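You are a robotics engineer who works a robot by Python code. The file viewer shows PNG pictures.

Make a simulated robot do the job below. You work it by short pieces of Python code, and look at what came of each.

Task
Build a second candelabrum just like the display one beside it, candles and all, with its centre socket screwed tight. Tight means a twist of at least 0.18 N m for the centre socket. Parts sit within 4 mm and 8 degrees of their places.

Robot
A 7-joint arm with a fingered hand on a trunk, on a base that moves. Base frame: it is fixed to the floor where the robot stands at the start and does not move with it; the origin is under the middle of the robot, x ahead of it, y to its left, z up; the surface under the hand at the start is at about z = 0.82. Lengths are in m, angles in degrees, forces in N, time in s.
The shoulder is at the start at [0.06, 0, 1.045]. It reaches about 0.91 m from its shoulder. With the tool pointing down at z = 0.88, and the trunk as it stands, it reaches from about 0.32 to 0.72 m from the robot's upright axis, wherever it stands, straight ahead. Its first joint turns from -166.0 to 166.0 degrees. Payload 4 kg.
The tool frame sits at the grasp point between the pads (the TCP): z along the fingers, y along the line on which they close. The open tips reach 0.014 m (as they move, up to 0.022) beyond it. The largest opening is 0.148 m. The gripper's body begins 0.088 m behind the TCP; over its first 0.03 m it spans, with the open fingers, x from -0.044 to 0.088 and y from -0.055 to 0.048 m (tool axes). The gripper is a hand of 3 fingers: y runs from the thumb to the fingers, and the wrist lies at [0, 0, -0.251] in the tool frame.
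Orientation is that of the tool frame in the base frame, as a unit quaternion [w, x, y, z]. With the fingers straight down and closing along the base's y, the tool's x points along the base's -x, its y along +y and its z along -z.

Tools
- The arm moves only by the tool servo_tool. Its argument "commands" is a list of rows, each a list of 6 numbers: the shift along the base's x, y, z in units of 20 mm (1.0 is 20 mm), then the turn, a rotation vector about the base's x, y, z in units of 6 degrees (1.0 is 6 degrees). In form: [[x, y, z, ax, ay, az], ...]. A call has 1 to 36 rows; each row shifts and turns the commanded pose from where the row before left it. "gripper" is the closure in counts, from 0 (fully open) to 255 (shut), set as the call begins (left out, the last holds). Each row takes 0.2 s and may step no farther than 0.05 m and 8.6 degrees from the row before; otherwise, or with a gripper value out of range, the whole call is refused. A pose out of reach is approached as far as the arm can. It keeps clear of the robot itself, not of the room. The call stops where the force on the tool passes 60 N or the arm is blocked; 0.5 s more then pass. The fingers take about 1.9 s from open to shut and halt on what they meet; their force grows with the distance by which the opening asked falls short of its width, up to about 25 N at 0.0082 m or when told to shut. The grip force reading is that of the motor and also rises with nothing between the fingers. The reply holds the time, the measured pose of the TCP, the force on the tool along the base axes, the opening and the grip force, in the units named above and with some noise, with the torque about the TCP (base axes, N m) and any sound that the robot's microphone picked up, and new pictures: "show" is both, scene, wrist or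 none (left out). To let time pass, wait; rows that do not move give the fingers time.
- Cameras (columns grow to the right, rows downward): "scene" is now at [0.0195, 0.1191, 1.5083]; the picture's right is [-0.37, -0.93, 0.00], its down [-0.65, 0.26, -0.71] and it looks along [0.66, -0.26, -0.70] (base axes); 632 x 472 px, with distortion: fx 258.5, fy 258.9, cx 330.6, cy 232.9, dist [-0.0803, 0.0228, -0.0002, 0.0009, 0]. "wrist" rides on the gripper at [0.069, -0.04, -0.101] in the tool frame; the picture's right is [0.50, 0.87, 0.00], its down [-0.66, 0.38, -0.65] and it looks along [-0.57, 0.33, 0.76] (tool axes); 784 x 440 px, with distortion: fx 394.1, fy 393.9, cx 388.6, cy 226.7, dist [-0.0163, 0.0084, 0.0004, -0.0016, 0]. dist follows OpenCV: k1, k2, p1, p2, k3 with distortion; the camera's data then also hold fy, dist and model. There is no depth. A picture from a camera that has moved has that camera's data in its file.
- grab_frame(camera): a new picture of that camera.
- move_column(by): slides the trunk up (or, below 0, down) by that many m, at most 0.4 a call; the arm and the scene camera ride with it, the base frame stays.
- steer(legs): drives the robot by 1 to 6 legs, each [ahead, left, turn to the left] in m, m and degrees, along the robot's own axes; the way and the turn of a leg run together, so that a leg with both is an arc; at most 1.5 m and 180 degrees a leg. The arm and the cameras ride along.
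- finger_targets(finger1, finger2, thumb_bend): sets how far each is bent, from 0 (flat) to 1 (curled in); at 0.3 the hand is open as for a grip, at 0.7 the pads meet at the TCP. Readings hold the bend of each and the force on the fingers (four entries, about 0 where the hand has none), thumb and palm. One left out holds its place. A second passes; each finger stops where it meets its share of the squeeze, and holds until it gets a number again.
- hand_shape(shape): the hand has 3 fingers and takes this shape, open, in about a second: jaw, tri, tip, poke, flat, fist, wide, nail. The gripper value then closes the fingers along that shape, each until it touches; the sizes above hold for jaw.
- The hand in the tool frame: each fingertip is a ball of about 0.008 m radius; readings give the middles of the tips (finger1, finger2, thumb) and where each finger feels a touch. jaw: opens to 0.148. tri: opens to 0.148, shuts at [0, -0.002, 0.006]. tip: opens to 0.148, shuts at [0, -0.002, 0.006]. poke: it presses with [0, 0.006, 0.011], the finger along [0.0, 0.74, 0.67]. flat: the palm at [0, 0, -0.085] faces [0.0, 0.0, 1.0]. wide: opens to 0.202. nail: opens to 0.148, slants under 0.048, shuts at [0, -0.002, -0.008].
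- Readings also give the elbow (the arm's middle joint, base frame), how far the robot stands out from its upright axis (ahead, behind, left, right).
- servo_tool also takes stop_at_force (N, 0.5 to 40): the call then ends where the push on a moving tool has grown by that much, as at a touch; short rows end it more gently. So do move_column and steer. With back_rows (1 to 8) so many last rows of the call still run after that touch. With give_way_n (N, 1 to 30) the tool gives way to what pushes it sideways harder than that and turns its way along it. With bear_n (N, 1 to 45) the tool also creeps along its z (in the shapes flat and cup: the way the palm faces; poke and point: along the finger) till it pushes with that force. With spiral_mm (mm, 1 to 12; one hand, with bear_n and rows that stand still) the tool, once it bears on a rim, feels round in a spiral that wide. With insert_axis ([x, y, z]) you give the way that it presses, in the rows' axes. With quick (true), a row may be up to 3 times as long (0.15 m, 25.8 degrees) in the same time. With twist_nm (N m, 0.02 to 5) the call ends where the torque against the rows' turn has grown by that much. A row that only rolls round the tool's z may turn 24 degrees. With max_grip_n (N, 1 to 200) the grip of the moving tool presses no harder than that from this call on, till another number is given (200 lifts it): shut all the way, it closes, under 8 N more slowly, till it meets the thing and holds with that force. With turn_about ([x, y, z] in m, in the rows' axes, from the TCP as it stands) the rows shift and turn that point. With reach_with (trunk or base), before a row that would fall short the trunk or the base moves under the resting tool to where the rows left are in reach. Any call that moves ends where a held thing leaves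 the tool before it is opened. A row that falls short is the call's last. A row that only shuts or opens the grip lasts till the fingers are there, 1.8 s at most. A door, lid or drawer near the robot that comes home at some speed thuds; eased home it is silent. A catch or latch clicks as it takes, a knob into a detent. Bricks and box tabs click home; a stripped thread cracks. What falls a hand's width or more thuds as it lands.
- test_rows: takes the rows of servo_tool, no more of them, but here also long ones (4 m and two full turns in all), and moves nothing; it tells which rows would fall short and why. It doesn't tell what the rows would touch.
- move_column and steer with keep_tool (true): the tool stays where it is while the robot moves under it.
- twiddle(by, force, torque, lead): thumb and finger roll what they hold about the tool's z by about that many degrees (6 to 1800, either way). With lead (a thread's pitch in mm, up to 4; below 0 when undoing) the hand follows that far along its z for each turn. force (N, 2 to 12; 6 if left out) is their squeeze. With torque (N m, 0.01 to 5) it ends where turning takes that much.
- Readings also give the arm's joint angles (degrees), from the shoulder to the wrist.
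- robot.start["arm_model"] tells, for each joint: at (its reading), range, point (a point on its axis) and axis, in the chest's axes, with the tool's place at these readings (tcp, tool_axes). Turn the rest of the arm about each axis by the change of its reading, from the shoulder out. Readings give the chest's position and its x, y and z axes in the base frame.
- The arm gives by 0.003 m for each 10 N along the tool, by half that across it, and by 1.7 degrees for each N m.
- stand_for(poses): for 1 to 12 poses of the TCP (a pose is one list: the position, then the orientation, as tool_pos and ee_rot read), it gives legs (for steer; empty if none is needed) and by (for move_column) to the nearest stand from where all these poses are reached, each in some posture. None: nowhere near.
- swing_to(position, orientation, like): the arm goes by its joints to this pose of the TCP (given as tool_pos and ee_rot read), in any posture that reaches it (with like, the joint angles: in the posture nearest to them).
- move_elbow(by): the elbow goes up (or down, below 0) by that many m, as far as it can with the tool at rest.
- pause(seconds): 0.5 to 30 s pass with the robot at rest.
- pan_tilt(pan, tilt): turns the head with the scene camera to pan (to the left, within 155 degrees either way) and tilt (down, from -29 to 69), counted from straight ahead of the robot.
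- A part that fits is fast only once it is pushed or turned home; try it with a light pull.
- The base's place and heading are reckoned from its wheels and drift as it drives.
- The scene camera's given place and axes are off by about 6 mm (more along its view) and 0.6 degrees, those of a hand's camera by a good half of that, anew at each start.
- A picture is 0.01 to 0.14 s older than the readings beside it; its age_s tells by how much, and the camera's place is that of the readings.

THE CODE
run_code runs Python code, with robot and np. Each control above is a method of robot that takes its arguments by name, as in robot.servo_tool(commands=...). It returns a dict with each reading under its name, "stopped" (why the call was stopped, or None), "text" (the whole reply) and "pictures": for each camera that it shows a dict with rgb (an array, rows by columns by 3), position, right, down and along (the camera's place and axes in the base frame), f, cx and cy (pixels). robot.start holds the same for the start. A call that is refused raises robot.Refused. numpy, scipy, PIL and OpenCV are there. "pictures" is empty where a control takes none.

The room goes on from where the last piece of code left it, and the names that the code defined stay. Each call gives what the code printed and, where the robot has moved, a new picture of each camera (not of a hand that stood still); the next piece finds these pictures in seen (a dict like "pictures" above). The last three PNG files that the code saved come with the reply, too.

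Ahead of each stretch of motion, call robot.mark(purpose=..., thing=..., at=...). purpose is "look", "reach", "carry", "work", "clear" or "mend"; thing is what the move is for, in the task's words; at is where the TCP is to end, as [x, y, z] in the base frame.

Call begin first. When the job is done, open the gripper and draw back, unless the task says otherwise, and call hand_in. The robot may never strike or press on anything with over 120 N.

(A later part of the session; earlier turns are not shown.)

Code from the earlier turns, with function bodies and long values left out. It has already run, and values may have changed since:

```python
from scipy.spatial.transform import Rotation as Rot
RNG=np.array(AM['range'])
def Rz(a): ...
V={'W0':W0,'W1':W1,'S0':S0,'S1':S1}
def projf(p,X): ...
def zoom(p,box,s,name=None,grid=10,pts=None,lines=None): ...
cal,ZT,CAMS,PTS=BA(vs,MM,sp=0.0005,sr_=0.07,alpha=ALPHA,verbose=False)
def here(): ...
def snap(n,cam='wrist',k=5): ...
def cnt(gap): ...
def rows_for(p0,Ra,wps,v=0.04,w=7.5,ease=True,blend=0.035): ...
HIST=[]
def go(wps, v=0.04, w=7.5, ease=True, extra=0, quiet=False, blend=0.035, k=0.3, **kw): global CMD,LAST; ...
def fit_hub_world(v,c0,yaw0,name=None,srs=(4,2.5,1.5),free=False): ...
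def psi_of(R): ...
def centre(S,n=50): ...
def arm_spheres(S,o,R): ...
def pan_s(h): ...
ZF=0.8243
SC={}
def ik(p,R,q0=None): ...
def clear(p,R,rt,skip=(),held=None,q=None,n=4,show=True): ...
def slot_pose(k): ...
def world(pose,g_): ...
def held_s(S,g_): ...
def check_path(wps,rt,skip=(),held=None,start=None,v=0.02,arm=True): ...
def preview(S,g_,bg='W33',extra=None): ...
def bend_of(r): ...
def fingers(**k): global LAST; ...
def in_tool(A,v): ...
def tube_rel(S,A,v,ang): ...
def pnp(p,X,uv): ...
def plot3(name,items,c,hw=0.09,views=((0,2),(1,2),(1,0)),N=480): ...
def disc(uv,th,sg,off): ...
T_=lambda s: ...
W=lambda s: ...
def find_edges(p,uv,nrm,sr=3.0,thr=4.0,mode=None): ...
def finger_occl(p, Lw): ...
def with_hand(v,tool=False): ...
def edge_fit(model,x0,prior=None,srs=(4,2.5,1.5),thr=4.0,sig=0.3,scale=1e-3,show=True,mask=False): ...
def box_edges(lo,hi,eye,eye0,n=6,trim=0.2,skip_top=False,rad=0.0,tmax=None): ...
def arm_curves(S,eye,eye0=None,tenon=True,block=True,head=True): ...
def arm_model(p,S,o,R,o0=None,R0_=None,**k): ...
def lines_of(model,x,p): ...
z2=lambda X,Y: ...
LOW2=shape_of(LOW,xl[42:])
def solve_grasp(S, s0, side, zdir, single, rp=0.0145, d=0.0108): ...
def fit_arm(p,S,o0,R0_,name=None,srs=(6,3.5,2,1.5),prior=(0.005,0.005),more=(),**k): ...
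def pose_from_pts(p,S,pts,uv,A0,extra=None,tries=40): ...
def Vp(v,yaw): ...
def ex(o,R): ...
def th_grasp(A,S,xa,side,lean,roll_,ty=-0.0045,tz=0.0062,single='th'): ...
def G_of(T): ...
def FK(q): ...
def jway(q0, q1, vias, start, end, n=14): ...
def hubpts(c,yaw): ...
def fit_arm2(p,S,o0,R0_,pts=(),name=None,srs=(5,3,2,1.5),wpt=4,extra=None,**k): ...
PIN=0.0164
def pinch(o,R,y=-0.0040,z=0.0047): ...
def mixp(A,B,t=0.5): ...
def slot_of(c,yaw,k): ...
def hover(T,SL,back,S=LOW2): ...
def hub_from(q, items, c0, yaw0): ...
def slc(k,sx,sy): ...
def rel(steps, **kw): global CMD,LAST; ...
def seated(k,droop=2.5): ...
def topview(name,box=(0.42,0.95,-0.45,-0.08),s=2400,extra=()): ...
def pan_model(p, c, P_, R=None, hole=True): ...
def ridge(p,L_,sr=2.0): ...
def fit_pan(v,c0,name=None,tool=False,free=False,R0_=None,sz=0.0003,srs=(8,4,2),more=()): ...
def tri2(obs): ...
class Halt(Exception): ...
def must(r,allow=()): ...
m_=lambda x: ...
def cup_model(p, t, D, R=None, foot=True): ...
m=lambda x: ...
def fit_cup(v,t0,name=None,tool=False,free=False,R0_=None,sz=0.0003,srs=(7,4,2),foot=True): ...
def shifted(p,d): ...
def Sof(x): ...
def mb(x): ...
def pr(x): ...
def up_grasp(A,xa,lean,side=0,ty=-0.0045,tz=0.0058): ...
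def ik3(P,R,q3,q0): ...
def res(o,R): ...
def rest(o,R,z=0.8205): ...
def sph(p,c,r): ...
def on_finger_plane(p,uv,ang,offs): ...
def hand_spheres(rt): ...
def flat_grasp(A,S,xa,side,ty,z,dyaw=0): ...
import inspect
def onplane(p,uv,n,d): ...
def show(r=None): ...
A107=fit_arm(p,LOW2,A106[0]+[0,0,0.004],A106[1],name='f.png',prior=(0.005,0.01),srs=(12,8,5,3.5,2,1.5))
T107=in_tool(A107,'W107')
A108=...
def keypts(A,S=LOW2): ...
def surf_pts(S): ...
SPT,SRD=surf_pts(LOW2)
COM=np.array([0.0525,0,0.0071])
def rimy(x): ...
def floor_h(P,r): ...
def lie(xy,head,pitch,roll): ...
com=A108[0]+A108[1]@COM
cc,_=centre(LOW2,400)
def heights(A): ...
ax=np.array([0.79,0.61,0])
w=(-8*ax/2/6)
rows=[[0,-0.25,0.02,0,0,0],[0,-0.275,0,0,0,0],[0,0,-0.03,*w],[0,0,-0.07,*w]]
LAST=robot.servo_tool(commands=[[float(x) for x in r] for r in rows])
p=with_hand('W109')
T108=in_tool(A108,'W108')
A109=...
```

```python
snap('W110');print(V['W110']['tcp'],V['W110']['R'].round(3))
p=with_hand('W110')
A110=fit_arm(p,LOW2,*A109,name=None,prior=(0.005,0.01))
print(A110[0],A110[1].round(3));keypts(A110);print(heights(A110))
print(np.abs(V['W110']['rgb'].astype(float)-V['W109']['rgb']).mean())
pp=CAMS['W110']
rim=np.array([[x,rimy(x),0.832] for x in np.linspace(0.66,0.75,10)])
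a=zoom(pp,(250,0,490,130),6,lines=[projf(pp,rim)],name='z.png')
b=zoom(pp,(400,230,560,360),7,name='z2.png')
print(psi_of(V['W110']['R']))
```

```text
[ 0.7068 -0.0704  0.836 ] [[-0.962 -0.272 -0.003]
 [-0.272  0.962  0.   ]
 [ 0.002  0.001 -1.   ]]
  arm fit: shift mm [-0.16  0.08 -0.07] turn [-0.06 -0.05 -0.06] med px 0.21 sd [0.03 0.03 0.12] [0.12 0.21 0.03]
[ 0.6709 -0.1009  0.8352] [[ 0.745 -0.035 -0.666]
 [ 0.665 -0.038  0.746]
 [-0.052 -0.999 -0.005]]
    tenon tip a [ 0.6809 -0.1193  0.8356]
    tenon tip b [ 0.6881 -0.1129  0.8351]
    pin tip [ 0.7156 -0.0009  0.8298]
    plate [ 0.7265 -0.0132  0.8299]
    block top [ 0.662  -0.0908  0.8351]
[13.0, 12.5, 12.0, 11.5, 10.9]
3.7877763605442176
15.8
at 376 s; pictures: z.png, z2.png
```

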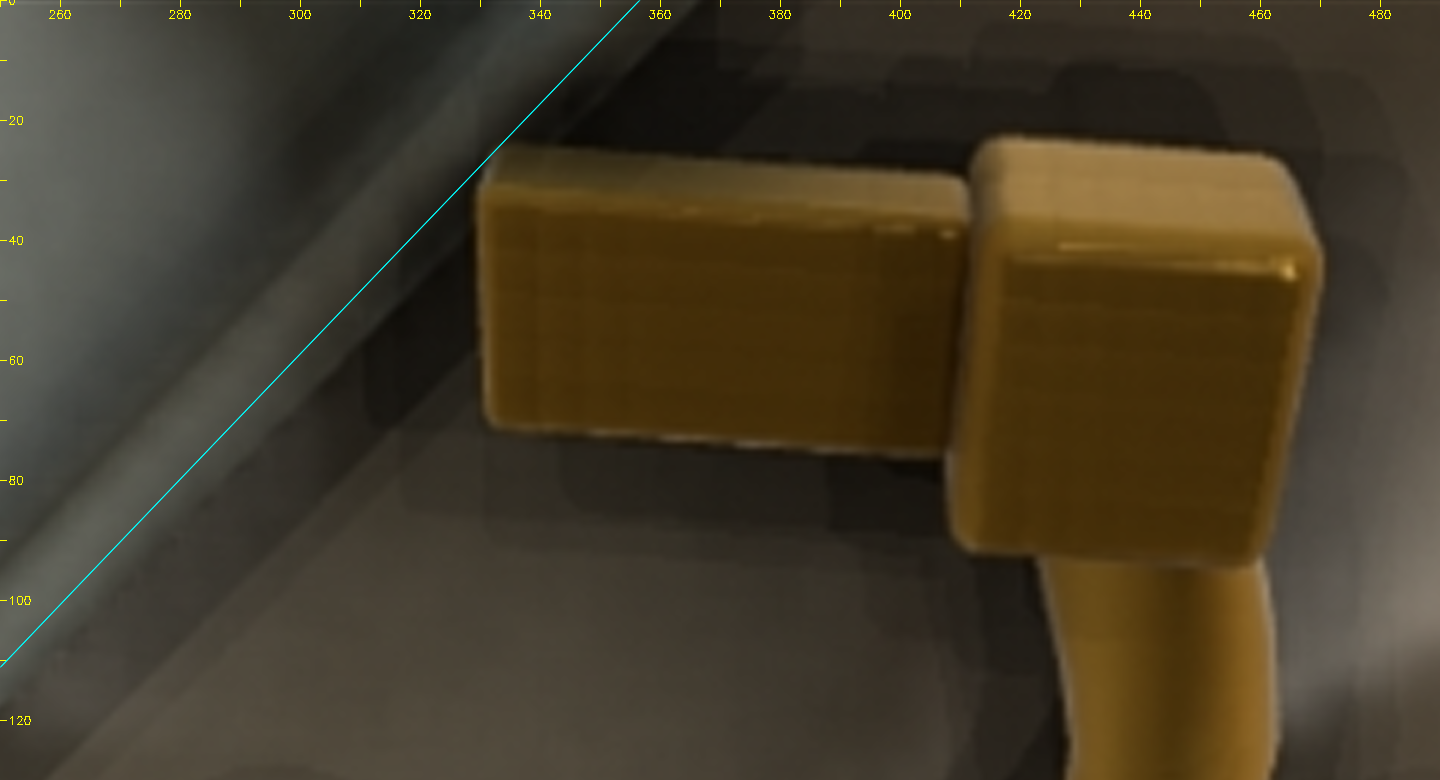

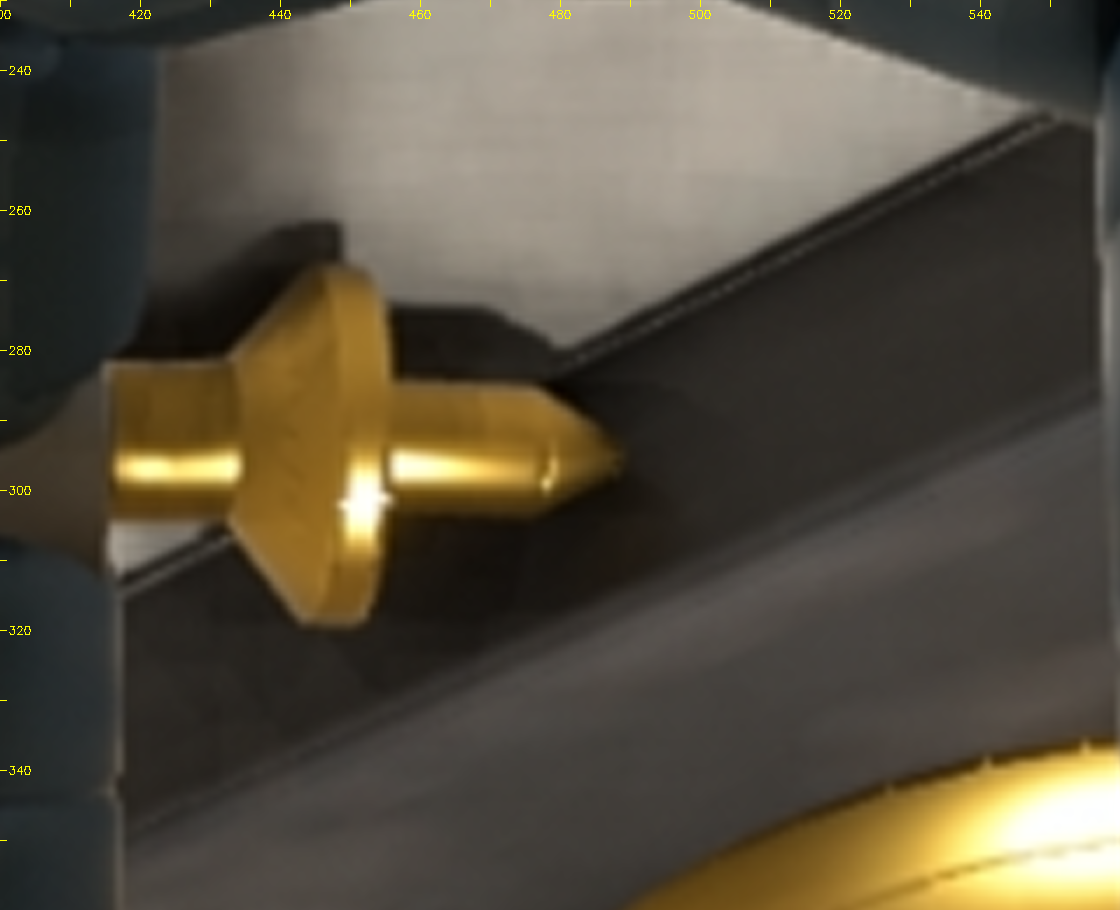

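```python
SHAPE='tip'
A=(A110[0]+[0,0,0.0013],A110[1])
SC['low2']=arm_spheres(LOW2,*A)
SL3=slot_pose(3)
for side in (1,-1):
    P,R=th_grasp(A,LOW2,0.052,side,0,0,ty=-0.0045,tz=0.0058);print(side,P,psi_of(R),R[:,2].round(3))
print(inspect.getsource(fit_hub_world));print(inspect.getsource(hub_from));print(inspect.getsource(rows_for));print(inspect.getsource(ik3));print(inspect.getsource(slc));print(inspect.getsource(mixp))
# how the first arm was gripped and put in
for i,h in enumerate(HIST):
    r=h['r']
    if 200<r['time_s']<345: print(i,r['time_s'],h['p'].round(4),r['finger_gap'],r['grip_force'],r['finger forces'][:2]+r['finger forces'][4:5],[None if t is None else round(t[2]*1e3,1) for t in (r.get('touch') or [])],[round(t[2]*1e3,1) for t in r['fingertips']],(r['stopped'] or '')[:30],h['R'][:,2].round(2))
```

```text
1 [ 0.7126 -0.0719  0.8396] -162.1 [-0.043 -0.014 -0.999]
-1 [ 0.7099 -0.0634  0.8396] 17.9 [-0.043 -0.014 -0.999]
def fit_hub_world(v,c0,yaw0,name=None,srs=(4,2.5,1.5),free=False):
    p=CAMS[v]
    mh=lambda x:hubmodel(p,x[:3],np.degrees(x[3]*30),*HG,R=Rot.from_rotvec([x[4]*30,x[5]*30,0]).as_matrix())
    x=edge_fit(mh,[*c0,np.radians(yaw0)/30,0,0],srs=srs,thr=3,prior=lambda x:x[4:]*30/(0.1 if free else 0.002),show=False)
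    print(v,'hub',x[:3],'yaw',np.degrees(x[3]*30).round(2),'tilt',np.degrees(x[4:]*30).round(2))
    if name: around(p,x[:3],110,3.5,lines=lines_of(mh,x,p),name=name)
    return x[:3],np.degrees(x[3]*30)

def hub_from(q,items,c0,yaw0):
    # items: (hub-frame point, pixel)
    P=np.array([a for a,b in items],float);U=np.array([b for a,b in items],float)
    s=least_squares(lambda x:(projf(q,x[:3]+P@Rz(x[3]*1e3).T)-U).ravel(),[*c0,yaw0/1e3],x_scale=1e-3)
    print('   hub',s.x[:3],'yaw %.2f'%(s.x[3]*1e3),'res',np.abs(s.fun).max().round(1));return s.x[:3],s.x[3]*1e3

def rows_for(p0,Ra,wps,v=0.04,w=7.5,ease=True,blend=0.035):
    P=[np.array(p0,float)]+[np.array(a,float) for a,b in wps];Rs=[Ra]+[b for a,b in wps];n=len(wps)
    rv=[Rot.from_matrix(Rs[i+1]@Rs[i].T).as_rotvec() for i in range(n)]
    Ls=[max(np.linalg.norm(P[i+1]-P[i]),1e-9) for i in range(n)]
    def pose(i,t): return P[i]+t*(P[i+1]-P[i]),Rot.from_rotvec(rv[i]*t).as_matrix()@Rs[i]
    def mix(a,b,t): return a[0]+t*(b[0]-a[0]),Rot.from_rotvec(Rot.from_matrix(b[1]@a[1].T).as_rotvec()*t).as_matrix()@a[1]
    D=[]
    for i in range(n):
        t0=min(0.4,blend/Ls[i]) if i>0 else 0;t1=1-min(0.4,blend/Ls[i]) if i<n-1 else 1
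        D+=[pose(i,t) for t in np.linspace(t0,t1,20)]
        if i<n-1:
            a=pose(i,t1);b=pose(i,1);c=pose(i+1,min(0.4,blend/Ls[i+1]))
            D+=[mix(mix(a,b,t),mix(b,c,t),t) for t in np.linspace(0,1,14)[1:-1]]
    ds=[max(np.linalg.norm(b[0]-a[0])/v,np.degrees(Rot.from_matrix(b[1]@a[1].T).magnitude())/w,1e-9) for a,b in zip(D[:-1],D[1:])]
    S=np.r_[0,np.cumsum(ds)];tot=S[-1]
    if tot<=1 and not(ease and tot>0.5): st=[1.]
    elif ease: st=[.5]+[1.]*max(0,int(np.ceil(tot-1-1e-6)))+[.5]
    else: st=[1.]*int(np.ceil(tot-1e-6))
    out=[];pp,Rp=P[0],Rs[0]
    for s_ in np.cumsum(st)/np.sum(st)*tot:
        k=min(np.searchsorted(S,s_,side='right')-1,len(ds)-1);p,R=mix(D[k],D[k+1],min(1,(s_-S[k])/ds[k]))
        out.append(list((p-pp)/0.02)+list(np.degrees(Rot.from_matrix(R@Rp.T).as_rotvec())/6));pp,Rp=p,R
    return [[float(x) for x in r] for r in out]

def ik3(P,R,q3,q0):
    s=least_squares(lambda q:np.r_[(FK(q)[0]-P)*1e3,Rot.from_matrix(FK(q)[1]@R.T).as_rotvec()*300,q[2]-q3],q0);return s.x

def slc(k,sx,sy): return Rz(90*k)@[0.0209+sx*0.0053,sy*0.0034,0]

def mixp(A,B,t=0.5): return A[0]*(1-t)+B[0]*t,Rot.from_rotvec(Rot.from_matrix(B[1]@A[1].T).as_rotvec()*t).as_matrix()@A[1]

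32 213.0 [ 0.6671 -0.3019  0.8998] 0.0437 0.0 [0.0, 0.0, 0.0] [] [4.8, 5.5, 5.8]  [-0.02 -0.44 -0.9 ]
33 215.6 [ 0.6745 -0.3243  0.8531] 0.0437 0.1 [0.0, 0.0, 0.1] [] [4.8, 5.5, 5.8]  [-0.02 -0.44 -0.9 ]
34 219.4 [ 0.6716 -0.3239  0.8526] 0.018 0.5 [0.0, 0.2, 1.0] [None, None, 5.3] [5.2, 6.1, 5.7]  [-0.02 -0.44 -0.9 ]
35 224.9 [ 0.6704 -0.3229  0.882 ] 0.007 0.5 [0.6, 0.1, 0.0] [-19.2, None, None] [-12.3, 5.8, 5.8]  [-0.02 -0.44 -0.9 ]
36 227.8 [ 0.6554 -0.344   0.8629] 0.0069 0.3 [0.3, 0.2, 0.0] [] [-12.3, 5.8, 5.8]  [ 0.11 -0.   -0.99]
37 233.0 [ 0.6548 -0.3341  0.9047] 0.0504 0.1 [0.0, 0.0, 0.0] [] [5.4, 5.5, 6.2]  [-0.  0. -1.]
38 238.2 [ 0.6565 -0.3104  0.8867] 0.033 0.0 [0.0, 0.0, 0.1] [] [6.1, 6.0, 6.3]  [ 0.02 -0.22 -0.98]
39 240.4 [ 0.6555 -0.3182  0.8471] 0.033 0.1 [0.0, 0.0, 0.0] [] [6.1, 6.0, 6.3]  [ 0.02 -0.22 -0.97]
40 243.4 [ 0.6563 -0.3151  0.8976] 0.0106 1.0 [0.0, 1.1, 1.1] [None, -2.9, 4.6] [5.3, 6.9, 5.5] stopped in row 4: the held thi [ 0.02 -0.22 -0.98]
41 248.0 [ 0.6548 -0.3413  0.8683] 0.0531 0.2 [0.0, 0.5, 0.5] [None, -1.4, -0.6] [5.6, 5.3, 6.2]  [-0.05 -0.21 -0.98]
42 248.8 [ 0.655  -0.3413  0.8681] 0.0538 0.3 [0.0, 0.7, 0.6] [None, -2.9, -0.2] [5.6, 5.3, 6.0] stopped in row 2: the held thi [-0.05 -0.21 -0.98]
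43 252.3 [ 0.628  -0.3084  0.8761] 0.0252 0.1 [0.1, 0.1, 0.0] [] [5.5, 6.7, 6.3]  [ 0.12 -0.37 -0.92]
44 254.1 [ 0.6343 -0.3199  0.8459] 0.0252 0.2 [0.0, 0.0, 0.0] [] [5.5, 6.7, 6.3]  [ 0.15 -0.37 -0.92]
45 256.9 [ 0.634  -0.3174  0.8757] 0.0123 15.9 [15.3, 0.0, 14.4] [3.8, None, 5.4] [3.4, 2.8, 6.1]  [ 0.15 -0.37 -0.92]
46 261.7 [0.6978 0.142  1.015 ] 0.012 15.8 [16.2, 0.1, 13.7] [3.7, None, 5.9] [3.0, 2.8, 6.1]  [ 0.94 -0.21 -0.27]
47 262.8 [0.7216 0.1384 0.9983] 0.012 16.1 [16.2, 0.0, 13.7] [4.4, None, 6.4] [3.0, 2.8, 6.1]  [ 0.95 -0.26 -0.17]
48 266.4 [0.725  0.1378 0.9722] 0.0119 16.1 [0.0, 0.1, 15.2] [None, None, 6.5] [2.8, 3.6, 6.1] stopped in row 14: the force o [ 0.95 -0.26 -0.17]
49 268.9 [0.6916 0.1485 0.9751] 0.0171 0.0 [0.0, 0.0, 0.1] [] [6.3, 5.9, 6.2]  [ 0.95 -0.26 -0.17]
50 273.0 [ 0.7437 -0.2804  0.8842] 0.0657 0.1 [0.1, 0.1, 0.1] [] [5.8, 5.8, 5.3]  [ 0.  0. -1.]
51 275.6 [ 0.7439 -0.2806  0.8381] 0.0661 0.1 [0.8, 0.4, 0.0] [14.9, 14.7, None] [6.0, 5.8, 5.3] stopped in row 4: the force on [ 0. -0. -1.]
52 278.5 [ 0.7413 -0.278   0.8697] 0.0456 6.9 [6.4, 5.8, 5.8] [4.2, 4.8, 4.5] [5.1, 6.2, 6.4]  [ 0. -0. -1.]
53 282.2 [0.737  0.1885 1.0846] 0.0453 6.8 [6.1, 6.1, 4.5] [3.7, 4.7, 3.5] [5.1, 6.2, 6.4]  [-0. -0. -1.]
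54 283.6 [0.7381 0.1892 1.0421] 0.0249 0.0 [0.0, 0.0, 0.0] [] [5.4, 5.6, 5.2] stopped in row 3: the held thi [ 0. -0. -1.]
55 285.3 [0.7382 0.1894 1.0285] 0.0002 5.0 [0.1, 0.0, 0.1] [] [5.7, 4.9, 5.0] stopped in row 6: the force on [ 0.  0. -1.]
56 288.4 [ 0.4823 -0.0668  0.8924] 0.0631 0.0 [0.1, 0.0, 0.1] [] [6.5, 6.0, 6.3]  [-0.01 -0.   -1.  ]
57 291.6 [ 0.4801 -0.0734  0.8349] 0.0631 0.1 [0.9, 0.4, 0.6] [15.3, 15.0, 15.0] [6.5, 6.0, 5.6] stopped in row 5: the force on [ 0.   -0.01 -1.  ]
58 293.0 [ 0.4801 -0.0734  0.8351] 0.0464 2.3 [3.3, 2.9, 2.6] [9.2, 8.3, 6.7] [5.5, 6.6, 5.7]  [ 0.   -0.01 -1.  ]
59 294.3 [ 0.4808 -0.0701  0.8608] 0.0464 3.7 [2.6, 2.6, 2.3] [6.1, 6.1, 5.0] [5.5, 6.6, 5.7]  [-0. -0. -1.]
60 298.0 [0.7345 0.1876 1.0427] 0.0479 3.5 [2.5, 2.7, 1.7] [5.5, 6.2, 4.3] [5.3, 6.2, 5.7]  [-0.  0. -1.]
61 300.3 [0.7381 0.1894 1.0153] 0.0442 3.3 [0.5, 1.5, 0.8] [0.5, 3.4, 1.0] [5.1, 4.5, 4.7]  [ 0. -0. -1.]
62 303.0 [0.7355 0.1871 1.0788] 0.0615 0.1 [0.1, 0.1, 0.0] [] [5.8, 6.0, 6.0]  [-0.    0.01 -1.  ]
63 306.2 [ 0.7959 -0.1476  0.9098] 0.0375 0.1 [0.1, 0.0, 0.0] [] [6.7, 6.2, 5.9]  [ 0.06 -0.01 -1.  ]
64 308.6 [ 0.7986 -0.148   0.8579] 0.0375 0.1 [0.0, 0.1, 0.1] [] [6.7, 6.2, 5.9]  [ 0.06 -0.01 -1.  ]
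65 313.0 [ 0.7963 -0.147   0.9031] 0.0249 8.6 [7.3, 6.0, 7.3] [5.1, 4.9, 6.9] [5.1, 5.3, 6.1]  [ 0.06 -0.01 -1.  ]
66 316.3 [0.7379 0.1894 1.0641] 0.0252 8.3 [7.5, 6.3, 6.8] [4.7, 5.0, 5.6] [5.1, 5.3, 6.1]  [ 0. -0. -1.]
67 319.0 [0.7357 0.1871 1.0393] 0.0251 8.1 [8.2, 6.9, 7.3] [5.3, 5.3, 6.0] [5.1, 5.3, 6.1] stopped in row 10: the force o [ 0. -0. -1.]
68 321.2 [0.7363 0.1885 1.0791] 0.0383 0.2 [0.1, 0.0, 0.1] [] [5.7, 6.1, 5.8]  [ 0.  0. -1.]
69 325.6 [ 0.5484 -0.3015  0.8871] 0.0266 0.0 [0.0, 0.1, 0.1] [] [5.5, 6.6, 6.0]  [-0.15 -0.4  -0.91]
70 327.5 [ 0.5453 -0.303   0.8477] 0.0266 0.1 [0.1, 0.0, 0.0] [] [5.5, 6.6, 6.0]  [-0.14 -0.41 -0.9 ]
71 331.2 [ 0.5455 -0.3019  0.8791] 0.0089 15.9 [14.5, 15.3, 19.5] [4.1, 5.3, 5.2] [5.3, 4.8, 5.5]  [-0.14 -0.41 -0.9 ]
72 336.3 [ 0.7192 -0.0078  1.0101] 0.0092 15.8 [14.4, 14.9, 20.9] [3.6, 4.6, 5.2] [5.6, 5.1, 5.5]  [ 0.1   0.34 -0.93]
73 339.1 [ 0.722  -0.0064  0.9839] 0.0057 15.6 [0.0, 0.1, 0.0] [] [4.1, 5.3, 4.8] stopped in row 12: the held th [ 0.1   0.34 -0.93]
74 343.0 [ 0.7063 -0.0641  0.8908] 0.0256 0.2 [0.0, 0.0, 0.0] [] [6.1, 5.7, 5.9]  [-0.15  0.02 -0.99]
at 376 s; pictures: none, as the robot has not moved
```

```python
PG,RG=th_grasp(A,LOW2,0.052,-1,0,0,ty=-0.004,tz=0.0058)
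T=(RG.T@(A[0]-PG),RG.T@A[1]);print(PG,T[0],T[1].round(2))
Ph,Rh,dh=hover(T,SL3,0.012);print('hover',Ph,Rh.round(2),dh)
Pend=SL3[0]-Rh@T[0];print('end',Pend)
qn=np.array(LAST['joint angles'],float)
hs=held_s(LOW2,G_of(T))
print('open pose');clear(np.array([0.707,-0.068,0.869]),here()[1],0.082,q=qn,n=6)
print('grasp');clear(PG,RG,0.022,q=qn,n=6)
P1=PG+[0,-0.002,0.03];q0,_=ik(P1,RG,qn)
Pp=Ph+[-0.006,0,0.008]
for q3 in (0,10,20,30):
    q1=ik3(Pp,Rh,q3,np.array([6,41,q3,132,-6,-65,27.]));print(q3,q1.round(0));clear(Pp,Rh,0.016,skip=('low2',),held=hs,q=q1,n=5)
print(q0.round(0))
```

```text
[ 0.71   -0.0638  0.8396] [ 0.0484 -0.0232  0.0053] [[-0.91 -0.    0.4 ]
 [ 0.4  -0.03  0.91]
 [ 0.01  1.    0.02]]
hover [ 0.6979 -0.0036  0.9997] [[ 0.1  -0.07  0.99]
 [ 0.91 -0.4  -0.12]
 [ 0.4   0.91  0.02]] [ 0.9353 -0.3428 -0.0878]
end [ 0.7091 -0.0077  0.9782]
open pose
   reach 0.565 q [ 23  63  28  75 -32  50 -93] f2tip/base 14.9 cam/blue2 16.0 f2/base 19.1 thtip/peg 19.2 th/peg 24.6 thtip/rim 29.0
grasp
   reach 0.579 q [ 23  63  28  75 -32  50 -93] f2/low2 -3.3 f2tip/low2 -3.0 f1tip/low2 -0.5 f1/low2 1.2 f2tip/floor 3.3 thtip/floor 4.1
0 [ -5.  51.   0. 133.  13. -96.  25.]
   reach 0.330 q [ -5  51   0 133  13 -96  25] held/hub 9.6 held/socket 11.4 th/hub 23.5 held/stem 28.1 thtip/hub 32.5
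10 [  5.  52.  10. 133.   8. -97.  17.]
   reach 0.330 q [  5  52  10 133   8 -97  17] held/hub 9.6 held/socket 11.4 th/hub 23.5 held/stem 28.1 thtip/hub 32.5
20 [ 15.  54.  20. 133.   4. -98.   8.]
   reach 0.330 q [ 15  54  20 133   4 -98   8] held/hub 9.6 held/socket 11.4 th/hub 23.5 held/stem 28.1 thtip/hub 32.5
30 [ 25.  58.  30. 133.  -1. -98.  -1.]
   reach 0.330 q [ 25  58  30 133  -1 -98  -1] held/hub 9.6 held/socket 11.4 th/hub 23.5 held/stem 28.1 thtip/hub 32.5
[   9.   57.    4.   72.   -6.   53. -111.]
at 376 s; pictures: none, as the robot has not moved
```

```python
for roll in (12,-12):
    PG,RG=th_grasp(A,LOW2,0.052,-1,0,roll,ty=-0.004,tz=0.0058);T=(RG.T@(A[0]-PG),RG.T@A[1]);Ph,Rh,dh=hover(T,SL3,0.012);print(roll,PG,RG[:,2].round(2),Rh[:,2].round(2),dh)
    if Rh[2,2]<0: best=roll
ROLL=best
PG,RG=th_grasp(A,LOW2,0.052,-1,0,ROLL,ty=-0.004,tz=0.0058);T=(RG.T@(A[0]-PG),RG.T@A[1]);Ph,Rh,dh=hover(T,SL3,0.0)
hs=held_s(LOW2,G_of(T))
qg=ik3(PG,RG,27,qn);print(qg.round(0))
clear(PG,RG,0.021,q=qg,n=6)
P1=PG+[0,-0.001,0.025];q0=ik3(P1,RG,27,qg)
Pp=Ph+[-0.012,0,0.012]
for q3 in (0,10,20,30):
    q1=ik3(Pp,Rh,q3,np.array([6,41,q3,132,-6,-65,27.]));print(q3,q1.round(0))
for i in (45,46,47,48): print(HIST[i]['r']['joint angles'])
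print(RNG)
```

```text
12 [ 0.7104 -0.0651  0.8403] [-0.11  0.18 -0.98] [ 0.96 -0.2   0.21] [ 0.8932 -0.4393  0.0958]
-12 [ 0.7096 -0.0628  0.8387] [ 0.02 -0.21 -0.98] [ 0.99 -0.04 -0.17] [ 0.9329 -0.248  -0.2613]
[ 17.  62.  27.  78. -48.  52. -79.]
   reach 0.560 q [ 17  62  27  78 -48  52 -79] f2/low2 -3.9 f2tip/low2 -2.8 f1tip/low2 -0.9 f2tip/floor 0.3 f1/low2 0.6 f1tip/floor 2.0
0 [ -0.  41.   0. 136.   3. -77.  24.]
10 [  9.  42.  10. 136.   2. -77.  17.]
20 [ 19.  43.  20. 136.   1. -78.  10.]
30 [ 28.  47.  30. 136.  -0. -78.   3.]
[2.8, 54.5, -34.1, 94.0, 27.5, 22.0, 86.5]
[-23.6, 39.8, 9.1, 124.0, 47.8, -66.9, 130.5]
[-24.0, 48.3, 8.3, 117.2, 47.3, -74.5, 137.0]
[-23.9, 52.8, 7.9, 115.1, 46.0, -76.0, 138.7]
[[-164.  164.]
 [ -84.  118.]
 [-147.  147.]
 [   2.  147.]
 [-164.  164.]
 [-115.  115.]
 [-172.  172.]]
at 376 s; pictures: none, as the robot has not moved
```

```python
ROLL=-9
PG,RG=th_grasp(A,LOW2,0.052,-1,0,ROLL,ty=-0.004,tz=0.0058);T=(RG.T@(A[0]-PG),RG.T@A[1]);Ph,Rh,dh=hover(T,SL3,0.0)
hs=held_s(LOW2,G_of(T));qg=ik3(PG,RG,27,qn)
res=clear(PG,RG,0.021,q=qg,n=14)
P1=PG+[0,-0.001,0.025];q0=ik3(P1,RG,27,qg);Pp=Ph+[-0.012,0,0.012];q1=ik3(Pp,Rh,15,np.array([6,41,15,132,-6,-65,27.]))
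wps,cs=jway(q0,q1,[(0.35,np.array([0.685,-0.06,0.945])),(0.7,np.array([0.672,-0.03,1.015]))],(P1,RG),(Pp,Rh))
check_path(wps,0.016,skip=('low2',),held=hs,start=(P1,RG),arm=False)
for t in np.linspace(0,1,8): print(cs(t).round(0),FK(cs(t))[0].round(3))
Po=np.array([0.707,-0.067,0.871]);Ro=mixp((Po,here()[1]),(Po,RG),0.3)[1]
clear(Po,Ro,0.082,n=8);clear(Po,Ro,0.05,n=5)
```

```text
reach 0.564 q [ 18  62  27  76 -43  52 -84] f2/low2 -3.8 f2tip/low2 -2.8 f1tip/low2 -0.9 f1/low2 0.6 f2tip/floor 1.1 f1tip/floor 2.7 thtip/low2 3.2 f2/floor 4.6 th/low2 6.2 f1/floor 6.6 thtip/floor 6.8 th/floor 12.7 f2/base 21.8 th/rim 23.1
   path rows 40 max reach 0.553 held/socket 11.2@39 held/hub 12.3@37 held/base 19.5@0 held/rim 26.8@0 th/hub 29.2@39 cam/blue2 30.2@1 
[ 18.  59.  27.  77. -41.  54. -85.] [ 0.71  -0.064  0.864]
[ 23.  48.  25.  92. -35.  35. -71.] [ 0.705 -0.064  0.896]
[ 27.  38.  23. 107. -29.  16. -57.] [ 0.691 -0.063  0.93 ]
[ 29.  30.  21. 121. -23.  -4. -43.] [ 0.678 -0.054  0.963]
[ 28.  26.  19. 131. -16. -24. -29.] [ 0.669 -0.041  0.993]
[ 25.  27.  18. 137. -10. -44. -15.] [ 0.673 -0.029  1.017]
[ 19.  34.  16. 138.  -4. -63.  -1.] [ 0.688 -0.018  1.023]
[ 13.  45.  15. 135.   2. -83.  13.] [ 0.698 -0.008  1.011]
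   reach 0.563  f2tip/base 13.7 f2/base 17.8 cam/blue2 22.6 thtip/peg 25.0 f2tip/low2 28.9 th/peg 30.5 f2/low2 30.6 f2tip/floor 32.6
   reach 0.563  f2tip/low2 18.2 cam/blue2 22.6 f2/low2 22.6 thtip/rim 24.2 f1tip/low2 28.0
at 376 s; pictures: none, as the robot has not moved
```

```python
def tipd(A,P,R,S=LOW2,rs=(0.022,0.02,0.018,0.016,0.014,0.012,0.010)):
    c=(A[0]+centre(S,400)[0]@A[1].T-P)@R
    for r in rs:
        o=[]
        for th in (30,150,-90):
            t=Rz(th)@[r,0,0.006];d=np.linalg.norm(c-t,axis=1);i=d.argmin();o.append('%5.1f (dz %4.1f)'%((d[i]-0.0116)*1e3,(c[i,2]-0.006)*1e3))
        print('   r',r,*o)
for ty in (-0.004,-0.006):
    PG,RG=th_grasp(A,LOW2,0.052,-1,0,ROLL,ty=ty,tz=0.0058);print(ty);tipd(A,PG,RG)
PG,RG=th_grasp(A,LOW2,0.051,-1,0,ROLL,ty=-0.0055,tz=0.0058);print('x51');tipd(A,PG,RG)
```

```text
-0.004
   r 0.022   1.5 (dz -0.5)  -0.9 (dz -0.9)   6.1 (dz -0.2)
   r 0.02   0.7 (dz -0.4)  -1.0 (dz -0.8)   4.1 (dz -0.2)
   r 0.018  -0.0 (dz -0.4)  -1.2 (dz -0.7)   2.1 (dz -0.2)
   r 0.016  -0.7 (dz -0.4)  -1.5 (dz -0.5)   0.1 (dz -0.2)
   r 0.014  -1.5 (dz -0.3)  -1.9 (dz -0.4)  -1.9 (dz -0.2)
   r 0.012  -2.2 (dz -0.3)  -2.4 (dz -0.3)  -3.9 (dz -0.2)
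   r 0.01  -2.9 (dz -0.3)  -3.0 (dz -0.3)  -5.9 (dz -0.2)
-0.006
   r 0.022   3.5 (dz -0.5)   0.9 (dz -1.0)   4.1 (dz -0.2)
   r 0.02   2.7 (dz -0.4)   0.8 (dz -0.9)   2.1 (dz -0.2)
   r 0.018   2.0 (dz -0.4)   0.7 (dz -0.7)   0.1 (dz -0.2)
   r 0.016   1.2 (dz -0.4)   0.4 (dz -0.6)  -1.9 (dz -0.2)
   r 0.014   0.5 (dz -0.3)   0.0 (dz -0.5)  -3.9 (dz -0.2)
   r 0.012  -0.2 (dz -0.3)  -0.5 (dz -0.4)  -5.9 (dz -0.2)
   r 0.01  -1.0 (dz -0.3)  -1.1 (dz -0.3)  -7.9 (dz -0.2)
x51
   r 0.022   3.2 (dz -0.4)   0.6 (dz -1.0)   4.6 (dz -0.2)
   r 0.02   2.4 (dz -0.4)   0.5 (dz -0.8)   2.6 (dz -0.2)
   r 0.018   1.6 (dz -0.4)   0.3 (dz -0.7)   0.6 (dz -0.2)
   r 0.016   0.9 (dz -0.4)   0.0 (dz -0.5)  -1.4 (dz -0.2)
   r 0.014   0.1 (dz -0.3)  -0.4 (dz -0.4)  -3.4 (dz -0.2)
   r 0.012  -0.7 (dz -0.3)  -0.9 (dz -0.3)  -5.4 (dz -0.2)
   r 0.01  -1.4 (dz -0.3)  -1.5 (dz -0.3)  -7.4 (dz -0.2)
at 376 s; pictures: none, as the robot has not moved
```

```python
PG,RG=th_grasp(A,LOW2,0.0515,-1,0,ROLL,ty=-0.0075,tz=0.0058)
robot.mark(purpose='reach',thing='low arm for the right slot',at=[float(x) for x in PG])
CMD=None
must(go([(np.array([0.707,-0.069,0.852]),here()[1]),(Po,Ro)],v=0.02,w=4,gripper=cnt(0.016),max_grip_n=12))
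LAST=robot.hand_shape(shape='tip');print(LAST['stopped'],LAST['finger_gap'])
Pa=PG-0.03*RG[:,2]
rows=rows_for(*CMD,[(Pa,RG)],v=0.002,w=1.3,ease=False);print(len(rows))
must(go([(Pa,RG)],v=0.003,w=1.3,ease=False,gripper=cnt(0.028)))
must(go([(PG-0.015*RG[:,2],RG)],v=0.008,w=3,ease=False))
snap('W111');p=with_hand('W111')
A111=fit_arm(p,LOW2,*A110,name='f.png',prior=(0.005,0.01))
print(A111[0],A111[1].round(3));keypts(A111);print(heights(A111));show()
```

```text
t 377.2 stop None F [-0.6, -0.5, 0.0] T [-0.02, 0.04, -0.01] gap 0.0155 grip 0.0 ff [0.0, 0.0, 0.0, 0.0] q [21, 58, 27, 77, -32, 52, -91] ch 1.1458
   at [ 0.7085 -0.066   0.8705] err mm [ 1.5  1.  -0.5] deg [ 0.02 -0.45 -0.28]
None 0.1408
7
t 379.9 stop None F [-0.8, 0.4, 0.1] T [0.04, 0.0, 0.01] gap 0.0575 grip 0.0 ff [0.0, 0.0, 0.0, 0.0] q [15, 57, 23, 77, -37, 52, -86] ch 1.1458
   at [ 0.7079 -0.0541  0.8687] err mm [-0.1  0.9  0.7] deg [ 0.02 -0.07  0.25]
t 380.9 stop None F [0.2, 0.0, 0.7] T [0.01, -0.02, -0.01] gap 0.0292 grip 0.0 ff [0.0, 0.2, 0.0, 0.0] q [15, 58, 22, 77, -37, 51, -85] ch 1.1458
   at [ 0.7057 -0.058   0.8544] err mm [-2.4 -0.5  1.2] deg [-0.09  0.13  0.14]
  arm fit: shift mm [-0.31  0.45  2.08] turn [-0.34 -0.48 -0.13] med px 0.24 sd [0.06 0.03 0.28] [0.13 0.23 0.04]
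[ 0.6706 -0.1004  0.8373] [[ 0.747 -0.027 -0.664]
 [ 0.663 -0.044  0.748]
 [-0.049 -0.999 -0.015]]
    tenon tip a [ 0.6806 -0.1188  0.8379]
    tenon tip b [ 0.6877 -0.1125  0.8374]
    pin tip [ 0.7156 -0.0006  0.8317]
    plate [ 0.7265 -0.0129  0.8319]
    block top [ 0.6617 -0.0904  0.8371]
[15.1, 14.7, 14.3, 13.8, 13.2]
t 380.9 None z 0.8551 F [0.2, 0.0, 0.7] gap 0.0292 grip 0.0 [0.0, 0.2, 0.0, 0.1, 0.0, 0.0] 
    tips [[15.0, 8.9, 4.3], [-15.8, 9.5, 3.5], [0.3, -20.9, 4.6]] 
    touch []
at 381 s; pictures: scene, wrist, f.png
```

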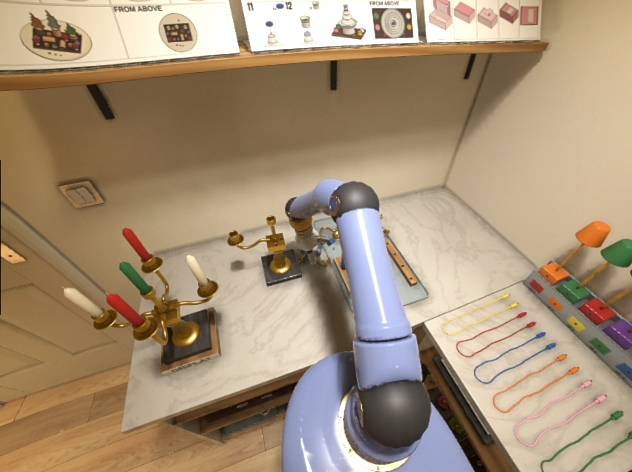

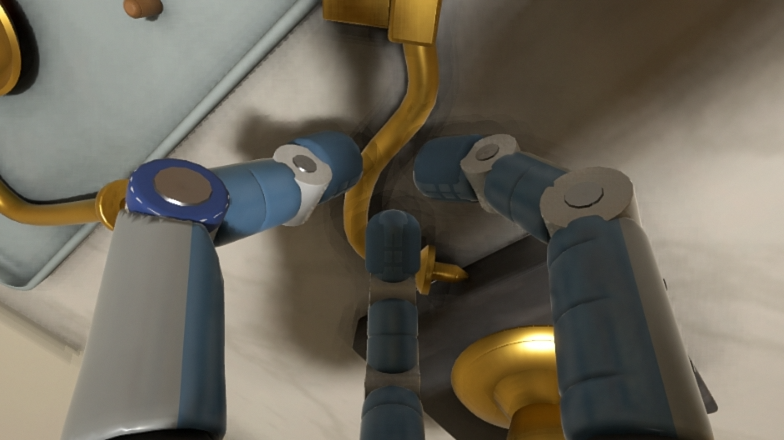

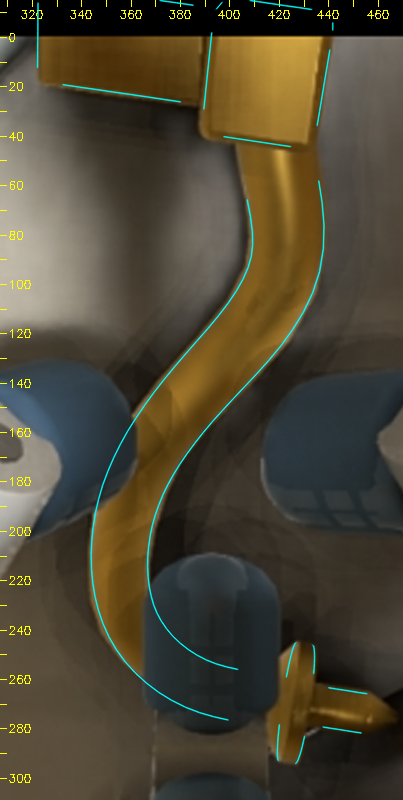

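```python
A=(A111[0]-[0,0,0.0007],A111[1]);SC['low2']=arm_spheres(LOW2,*A)
Pd,RG=th_grasp(A,LOW2,0.0515,-1,0,ROLL,ty=-0.0075,tz=0.0058)
PG,RG=th_grasp(A,LOW2,0.0515,-1,0,ROLL,ty=-0.0063,tz=0.0058);print(PG,CMD[0])
must(go([(Pd-0.004*RG[:,2],RG),(PG,RG)],v=0.004,w=2,ease=True,blend=0.002,stop_at_force=3))
snap('W112');p=with_hand('W112')
A112=fit_arm(p,LOW2,*A,name='f.png',prior=(0.005,0.01))
print(A112[0]);keypts(A112);print(heights(A112));show()
tipd(A112,V['W112']['tcp'],V['W112']['R'])
```

```text
[ 0.7083 -0.0607  0.8388] [ 0.7074 -0.0576  0.8536]
t 382.2 stop None F [-0.2, 1.1, 0.7] T [0.02, -0.01, 0.01] gap 0.0275 grip 0.1 ff [0.0, 0.0, 0.1, 0.0] q [15, 60, 21, 77, -38, 49, -85] ch 1.1458
   at [ 0.7088 -0.0603  0.8385] err mm [ 0.5  0.3 -0.3] deg [ 0.09 -0.12 -0.11]
  arm fit: shift mm [1.82 0.41 2.03] turn [ 3.54  8.07 -0.98] med px 0.27 sd [0.05 0.03 0.21] [0.1  0.21 0.04]
[ 0.6724 -0.1     0.8386]
    tenon tip a [ 0.682  -0.1186  0.8367]
    tenon tip b [ 0.6891 -0.1123  0.8356]
    pin tip [ 0.7183 -0.0006  0.8328]
    plate [ 0.7288 -0.013   0.8307]
    block top [ 0.6638 -0.0899  0.8403]
[15.6, 13.7, 11.9, 10.4, 8.8]
t 382.2 None z 0.8393 F [-0.2, 1.1, 0.7] gap 0.0275 grip 0.1 [0.0, 0.0, 0.0, 0.1, 0.1, 0.0] 
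    tips [[18.3, 10.7, 6.0], [-19.2, 11.1, 5.8], [-0.3, -21.5, 6.2]] 
    touch []
   r 0.022   4.8 (dz -1.9)   2.2 (dz  2.7)   3.3 (dz  1.0)
   r 0.02   3.9 (dz -1.7)   2.2 (dz  2.7)   1.3 (dz  1.0)
   r 0.018   3.1 (dz -1.5)   2.0 (dz  2.6)  -0.7 (dz  1.0)
   r 0.016   2.3 (dz -1.2)   1.7 (dz  2.6)  -2.7 (dz  1.0)
   r 0.014   1.5 (dz -1.0)   1.2 (dz  2.4)  -4.7 (dz  1.0)
   r 0.012   0.7 (dz -0.7)   0.7 (dz  2.3)  -6.7 (dz  1.0)
   r 0.01  -0.1 (dz -0.4)   0.1 (dz  2.1)  -8.6 (dz  1.0)
at 382 s; pictures: scene, wrist, f.png
```

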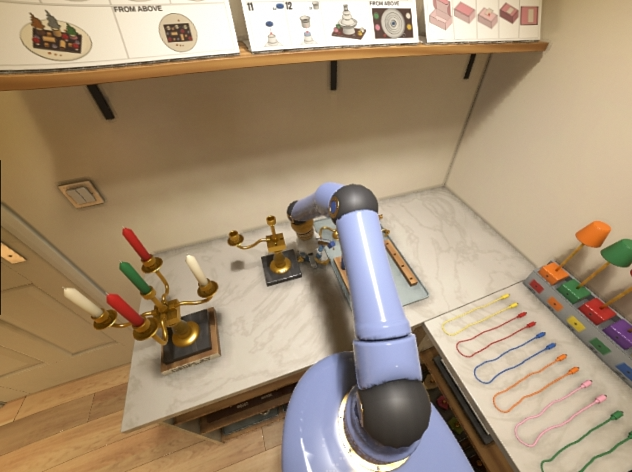

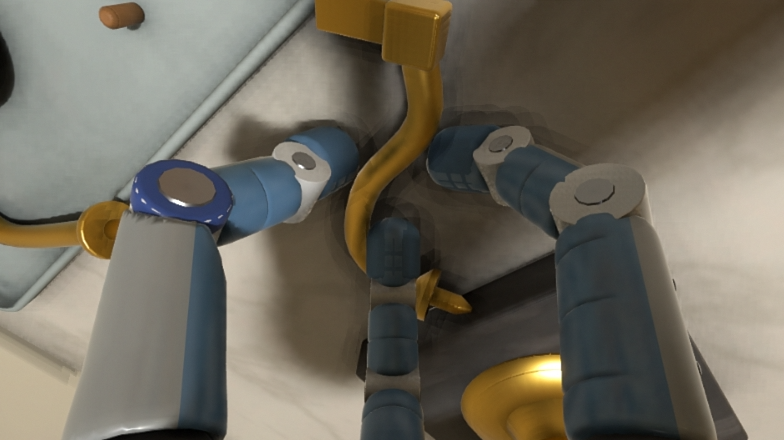

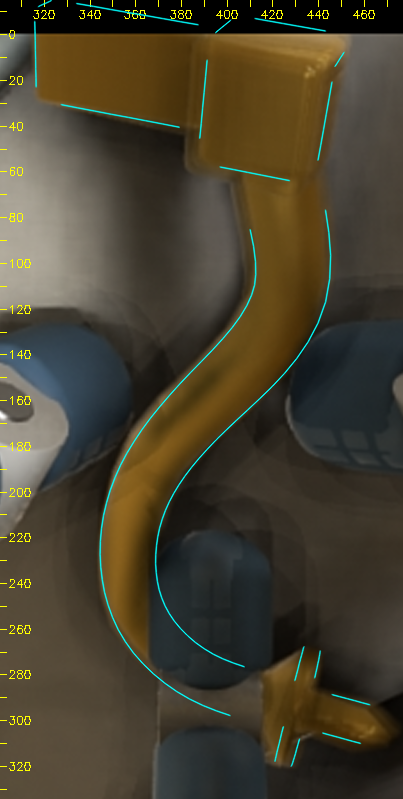

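```python
snap('W113');p=with_hand('W113')
A113=fit_arm(p,LOW2,*A112,name='f.png',prior=(0.005,0.01),srs=(12,8,5,3.5,2,1.5))
print(A113[0],A113[1].round(3));keypts(A113);print(heights(A113))
tipd(A113,V['W113']['tcp'],V['W113']['R'])
```

```text
arm fit: shift mm [ 0.58 -0.14  1.96] turn [ 3.18  6.84 -1.15] med px 0.24 sd [0.05 0.03 0.19] [0.09 0.19 0.06]
[ 0.673  -0.1001  0.8406] [[ 0.743 -0.282 -0.606]
 [ 0.648  0.077  0.758]
 [-0.167 -0.956  0.24 ]]
    tenon tip a [ 0.6818 -0.1187  0.8365]
    tenon tip b [ 0.6889 -0.1125  0.8349]
    pin tip [ 0.7202 -0.0014  0.8346]
    plate [ 0.7301 -0.0138  0.8307]
    block top [ 0.6649 -0.09    0.8438]
[17.0, 13.8, 10.9, 8.4, 6.0]
   r 0.022   5.7 (dz -3.1)   3.2 (dz  5.6)   2.9 (dz  1.8)
   r 0.02   4.7 (dz -2.7)   3.1 (dz  5.5)   0.9 (dz  1.8)
   r 0.018   3.8 (dz -2.3)   2.9 (dz  5.3)  -1.0 (dz  1.8)
   r 0.016   3.0 (dz -1.9)   2.6 (dz  5.0)  -3.0 (dz  1.8)
   r 0.014   2.1 (dz -1.5)   2.1 (dz  4.7)  -4.9 (dz  1.8)
   r 0.012   1.3 (dz -1.1)   1.5 (dz  4.3)  -6.8 (dz  1.8)
   r 0.01   0.5 (dz -0.6)   0.9 (dz  3.9)  -8.6 (dz  1.8)
at 382 s; pictures: f.png
```

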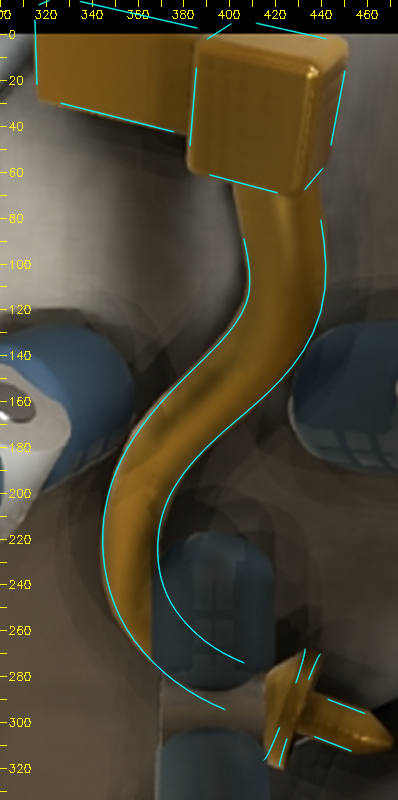

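```python
A=(A113[0]+[0,0,0.0003],A113[1]);SC['low2']=arm_spheres(LOW2,*A)
p0,R0_=here();qn=np.array(LAST['joint angles'],float)
for xa,roll in ((0.050,5),(0.049,3),(0.050,7)):
    PG,RG=th_grasp(A,LOW2,xa,-1,0,roll,ty=-0.0063,tz=0.0058);T=(RG.T@(A[0]-PG),RG.T@A[1]);Ph,Rh,dh=hover(T,SL3,0.0)
    print(xa,roll,PG,RG[:,2].round(2),'ins',Rh[:,2].round(2),dh,'tip h',[round(((PG+RG@Rz(th)@[r,0,0.006])[2]-0.8205)*1e3,1) for th,r in ((30,.0215),(150,.0215),(150,0.013),(-90,.0215))])
    tipd(A,PG,RG,rs=(0.0215,0.018,0.014,0.012))
PG,RG=th_grasp(A,LOW2,0.0495,-1,0,5,ty=-0.0063,tz=0.0058)
qg=ik3(PG,RG,21,qn);clear(PG,RG,0.0215,q=qg,n=14)
for t in (0.25,0.5,0.75): tipd(A,*mixp((p0,R0_),(PG,RG),t),rs=(0.0215,))
```

```text
0.05 5 [ 0.711  -0.0625  0.8384] [-0.27  0.02 -0.96] ins [ 0.99 -0.09 -0.06] [ 0.9293 -0.3067 -0.2058] tip h [np.float64(17.7), np.float64(8.3), np.float64(9.8), np.float64(10.3)]
   r 0.0215   4.0 (dz -0.3)   1.3 (dz -0.6)   3.3 (dz -0.2)
   r 0.018   2.5 (dz -0.3)   1.1 (dz -0.4)  -0.2 (dz -0.2)
   r 0.014   0.9 (dz -0.3)   0.4 (dz -0.3)  -4.2 (dz -0.2)
   r 0.012   0.2 (dz -0.2)  -0.1 (dz -0.3)  -6.2 (dz -0.2)
0.049 3 [ 0.7099 -0.0626  0.8385] [-0.26 -0.01 -0.97] ins [ 0.99 -0.07 -0.08] [ 0.923  -0.2982 -0.2433] tip h [np.float64(17.5), np.float64(7.9), np.float64(9.6), np.float64(11.1)]
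   r 0.0215   4.2 (dz -0.3)   1.5 (dz -0.7)   3.3 (dz -0.2)
   r 0.018   2.7 (dz -0.3)   1.2 (dz -0.5)  -0.2 (dz -0.2)
   r 0.014   1.0 (dz -0.3)   0.5 (dz -0.4)  -4.2 (dz -0.2)
   r 0.012   0.2 (dz -0.3)  -0.0 (dz -0.3)  -6.2 (dz -0.2)
0.05 7 [ 0.7111 -0.0627  0.8386] [-0.28  0.05 -0.96] ins [ 0.99 -0.1  -0.02] [ 0.9294 -0.3236 -0.1778] tip h [np.float64(18.3), np.float64(8.8), np.float64(10.2), np.float64(9.8)]
   r 0.0215   4.0 (dz -0.2)   1.3 (dz -0.4)   3.3 (dz -0.2)
   r 0.018   2.5 (dz -0.2)   1.1 (dz -0.3)  -0.2 (dz -0.2)
   r 0.014   0.9 (dz -0.2)   0.4 (dz -0.2)  -4.2 (dz -0.2)
   r 0.012   0.2 (dz -0.2)  -0.1 (dz -0.2)  -6.2 (dz -0.2)
   reach 0.637 q [  14   75   21   45  -21   78 -102] f2/low2 -1.6 f2tip/floor -0.6 f2tip/low2 -0.6 thtip/low2 1.4 thtip/floor 1.4 f1tip/low2 2.2 f2/floor 2.5 f1/low2 3.9 th/low2 4.5 th/floor 6.3 f1tip/floor 8.9 f1/floor 14.2 th/rim 18.4 f2/base 24.3
   r 0.0215   5.1 (dz -2.7)   2.7 (dz  3.7)   2.5 (dz  1.0)
   r 0.0215   4.7 (dz -2.0)   2.2 (dz  2.2)   2.8 (dz  0.5)
   r 0.0215   4.3 (dz -1.2)   1.8 (dz  0.8)   3.0 (dz  0.1)
at 382 s; pictures: none, as the robot has not moved
```

```python
PG,RG=th_grasp(A,LOW2,0.048,-1,0,4,ty=-0.0063,tz=0.0058)
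robot.mark(purpose='reach',thing='low arm for the right slot',at=[float(x) for x in PG])
mid=mixp(CMD,(PG,RG),0.6)
must(go([(mid[0]+[0,0,0.001],mid[1]),(PG,RG)],v=0.004,w=2.5,ease=True,blend=0.001,extra=1))
snap('W114');p=with_hand('W114')
A114=fit_arm(p,LOW2,*A,name='f.png',prior=(0.005,0.01))
print(A114[0],A114[1].round(3));keypts(A114);print(heights(A114));show()
tipd(A114,V['W114']['tcp'],V['W114']['R'])
```

```text
t 384.8 stop None F [0.2, 0.6, 2.6] T [0.06, -0.01, 0.01] gap 0.0274 grip 0.0 ff [0.1, 2.2, 0.0, 0.0] q [16, 75, 27, 46, -27, 78, -98] ch 1.1459
   >> touch: [-, [-0.0184, 0.0064, 0.0154], -]
   at [ 0.7088 -0.0624  0.8394] err mm [-0.1  0.5  0.6] deg [ 0.16 -0.25  0.09]
  arm fit: shift mm [ 0.08 -0.03  0.49] turn [0.96 0.6  0.18] med px 0.24 sd [0.03 0.03 0.13] [0.1  0.18 0.03]
[ 0.6731 -0.1002  0.8414] [[ 0.74  -0.292 -0.606]
 [ 0.653  0.092  0.752]
 [-0.164 -0.952  0.259]]
    tenon tip a [ 0.6819 -0.1186  0.8369]
    tenon tip b [ 0.689  -0.1124  0.8353]
    pin tip [ 0.7199 -0.0011  0.8366]
    plate [ 0.7298 -0.0135  0.8324]
    block top [ 0.6649 -0.0901  0.8449]
[18.1, 14.8, 11.8, 9.2, 6.9]
t 384.8 None z 0.8394 F [0.2, 0.6, 2.6] gap 0.0274 grip 0.0 [0.1, 2.2, 0.0, 0.1, 0.0, 0.0] 
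    tips [[18.3, 10.7, 6.0], [-18.8, 10.8, 5.5], [-0.3, -21.5, 6.2]] 
    touch [None, [-18.4, 6.4, 15.4], None]
   r 0.022   5.2 (dz -0.6)   1.8 (dz -0.5)   3.5 (dz -0.3)
   r 0.02   4.2 (dz -0.6)   1.7 (dz -0.4)   1.5 (dz -0.3)
   r 0.018   3.3 (dz -0.5)   1.5 (dz -0.3)  -0.5 (dz -0.3)
   r 0.016   2.4 (dz -0.5)   1.2 (dz -0.3)  -2.5 (dz -0.3)
   r 0.014   1.5 (dz -0.5)   0.8 (dz -0.2)  -4.5 (dz -0.3)
   r 0.012   0.7 (dz -0.4)   0.2 (dz -0.2)  -6.5 (dz -0.3)
   r 0.01  -0.2 (dz -0.4)  -0.4 (dz -0.2)  -8.5 (dz -0.3)
at 385 s; pictures: scene, wrist, f.png
```

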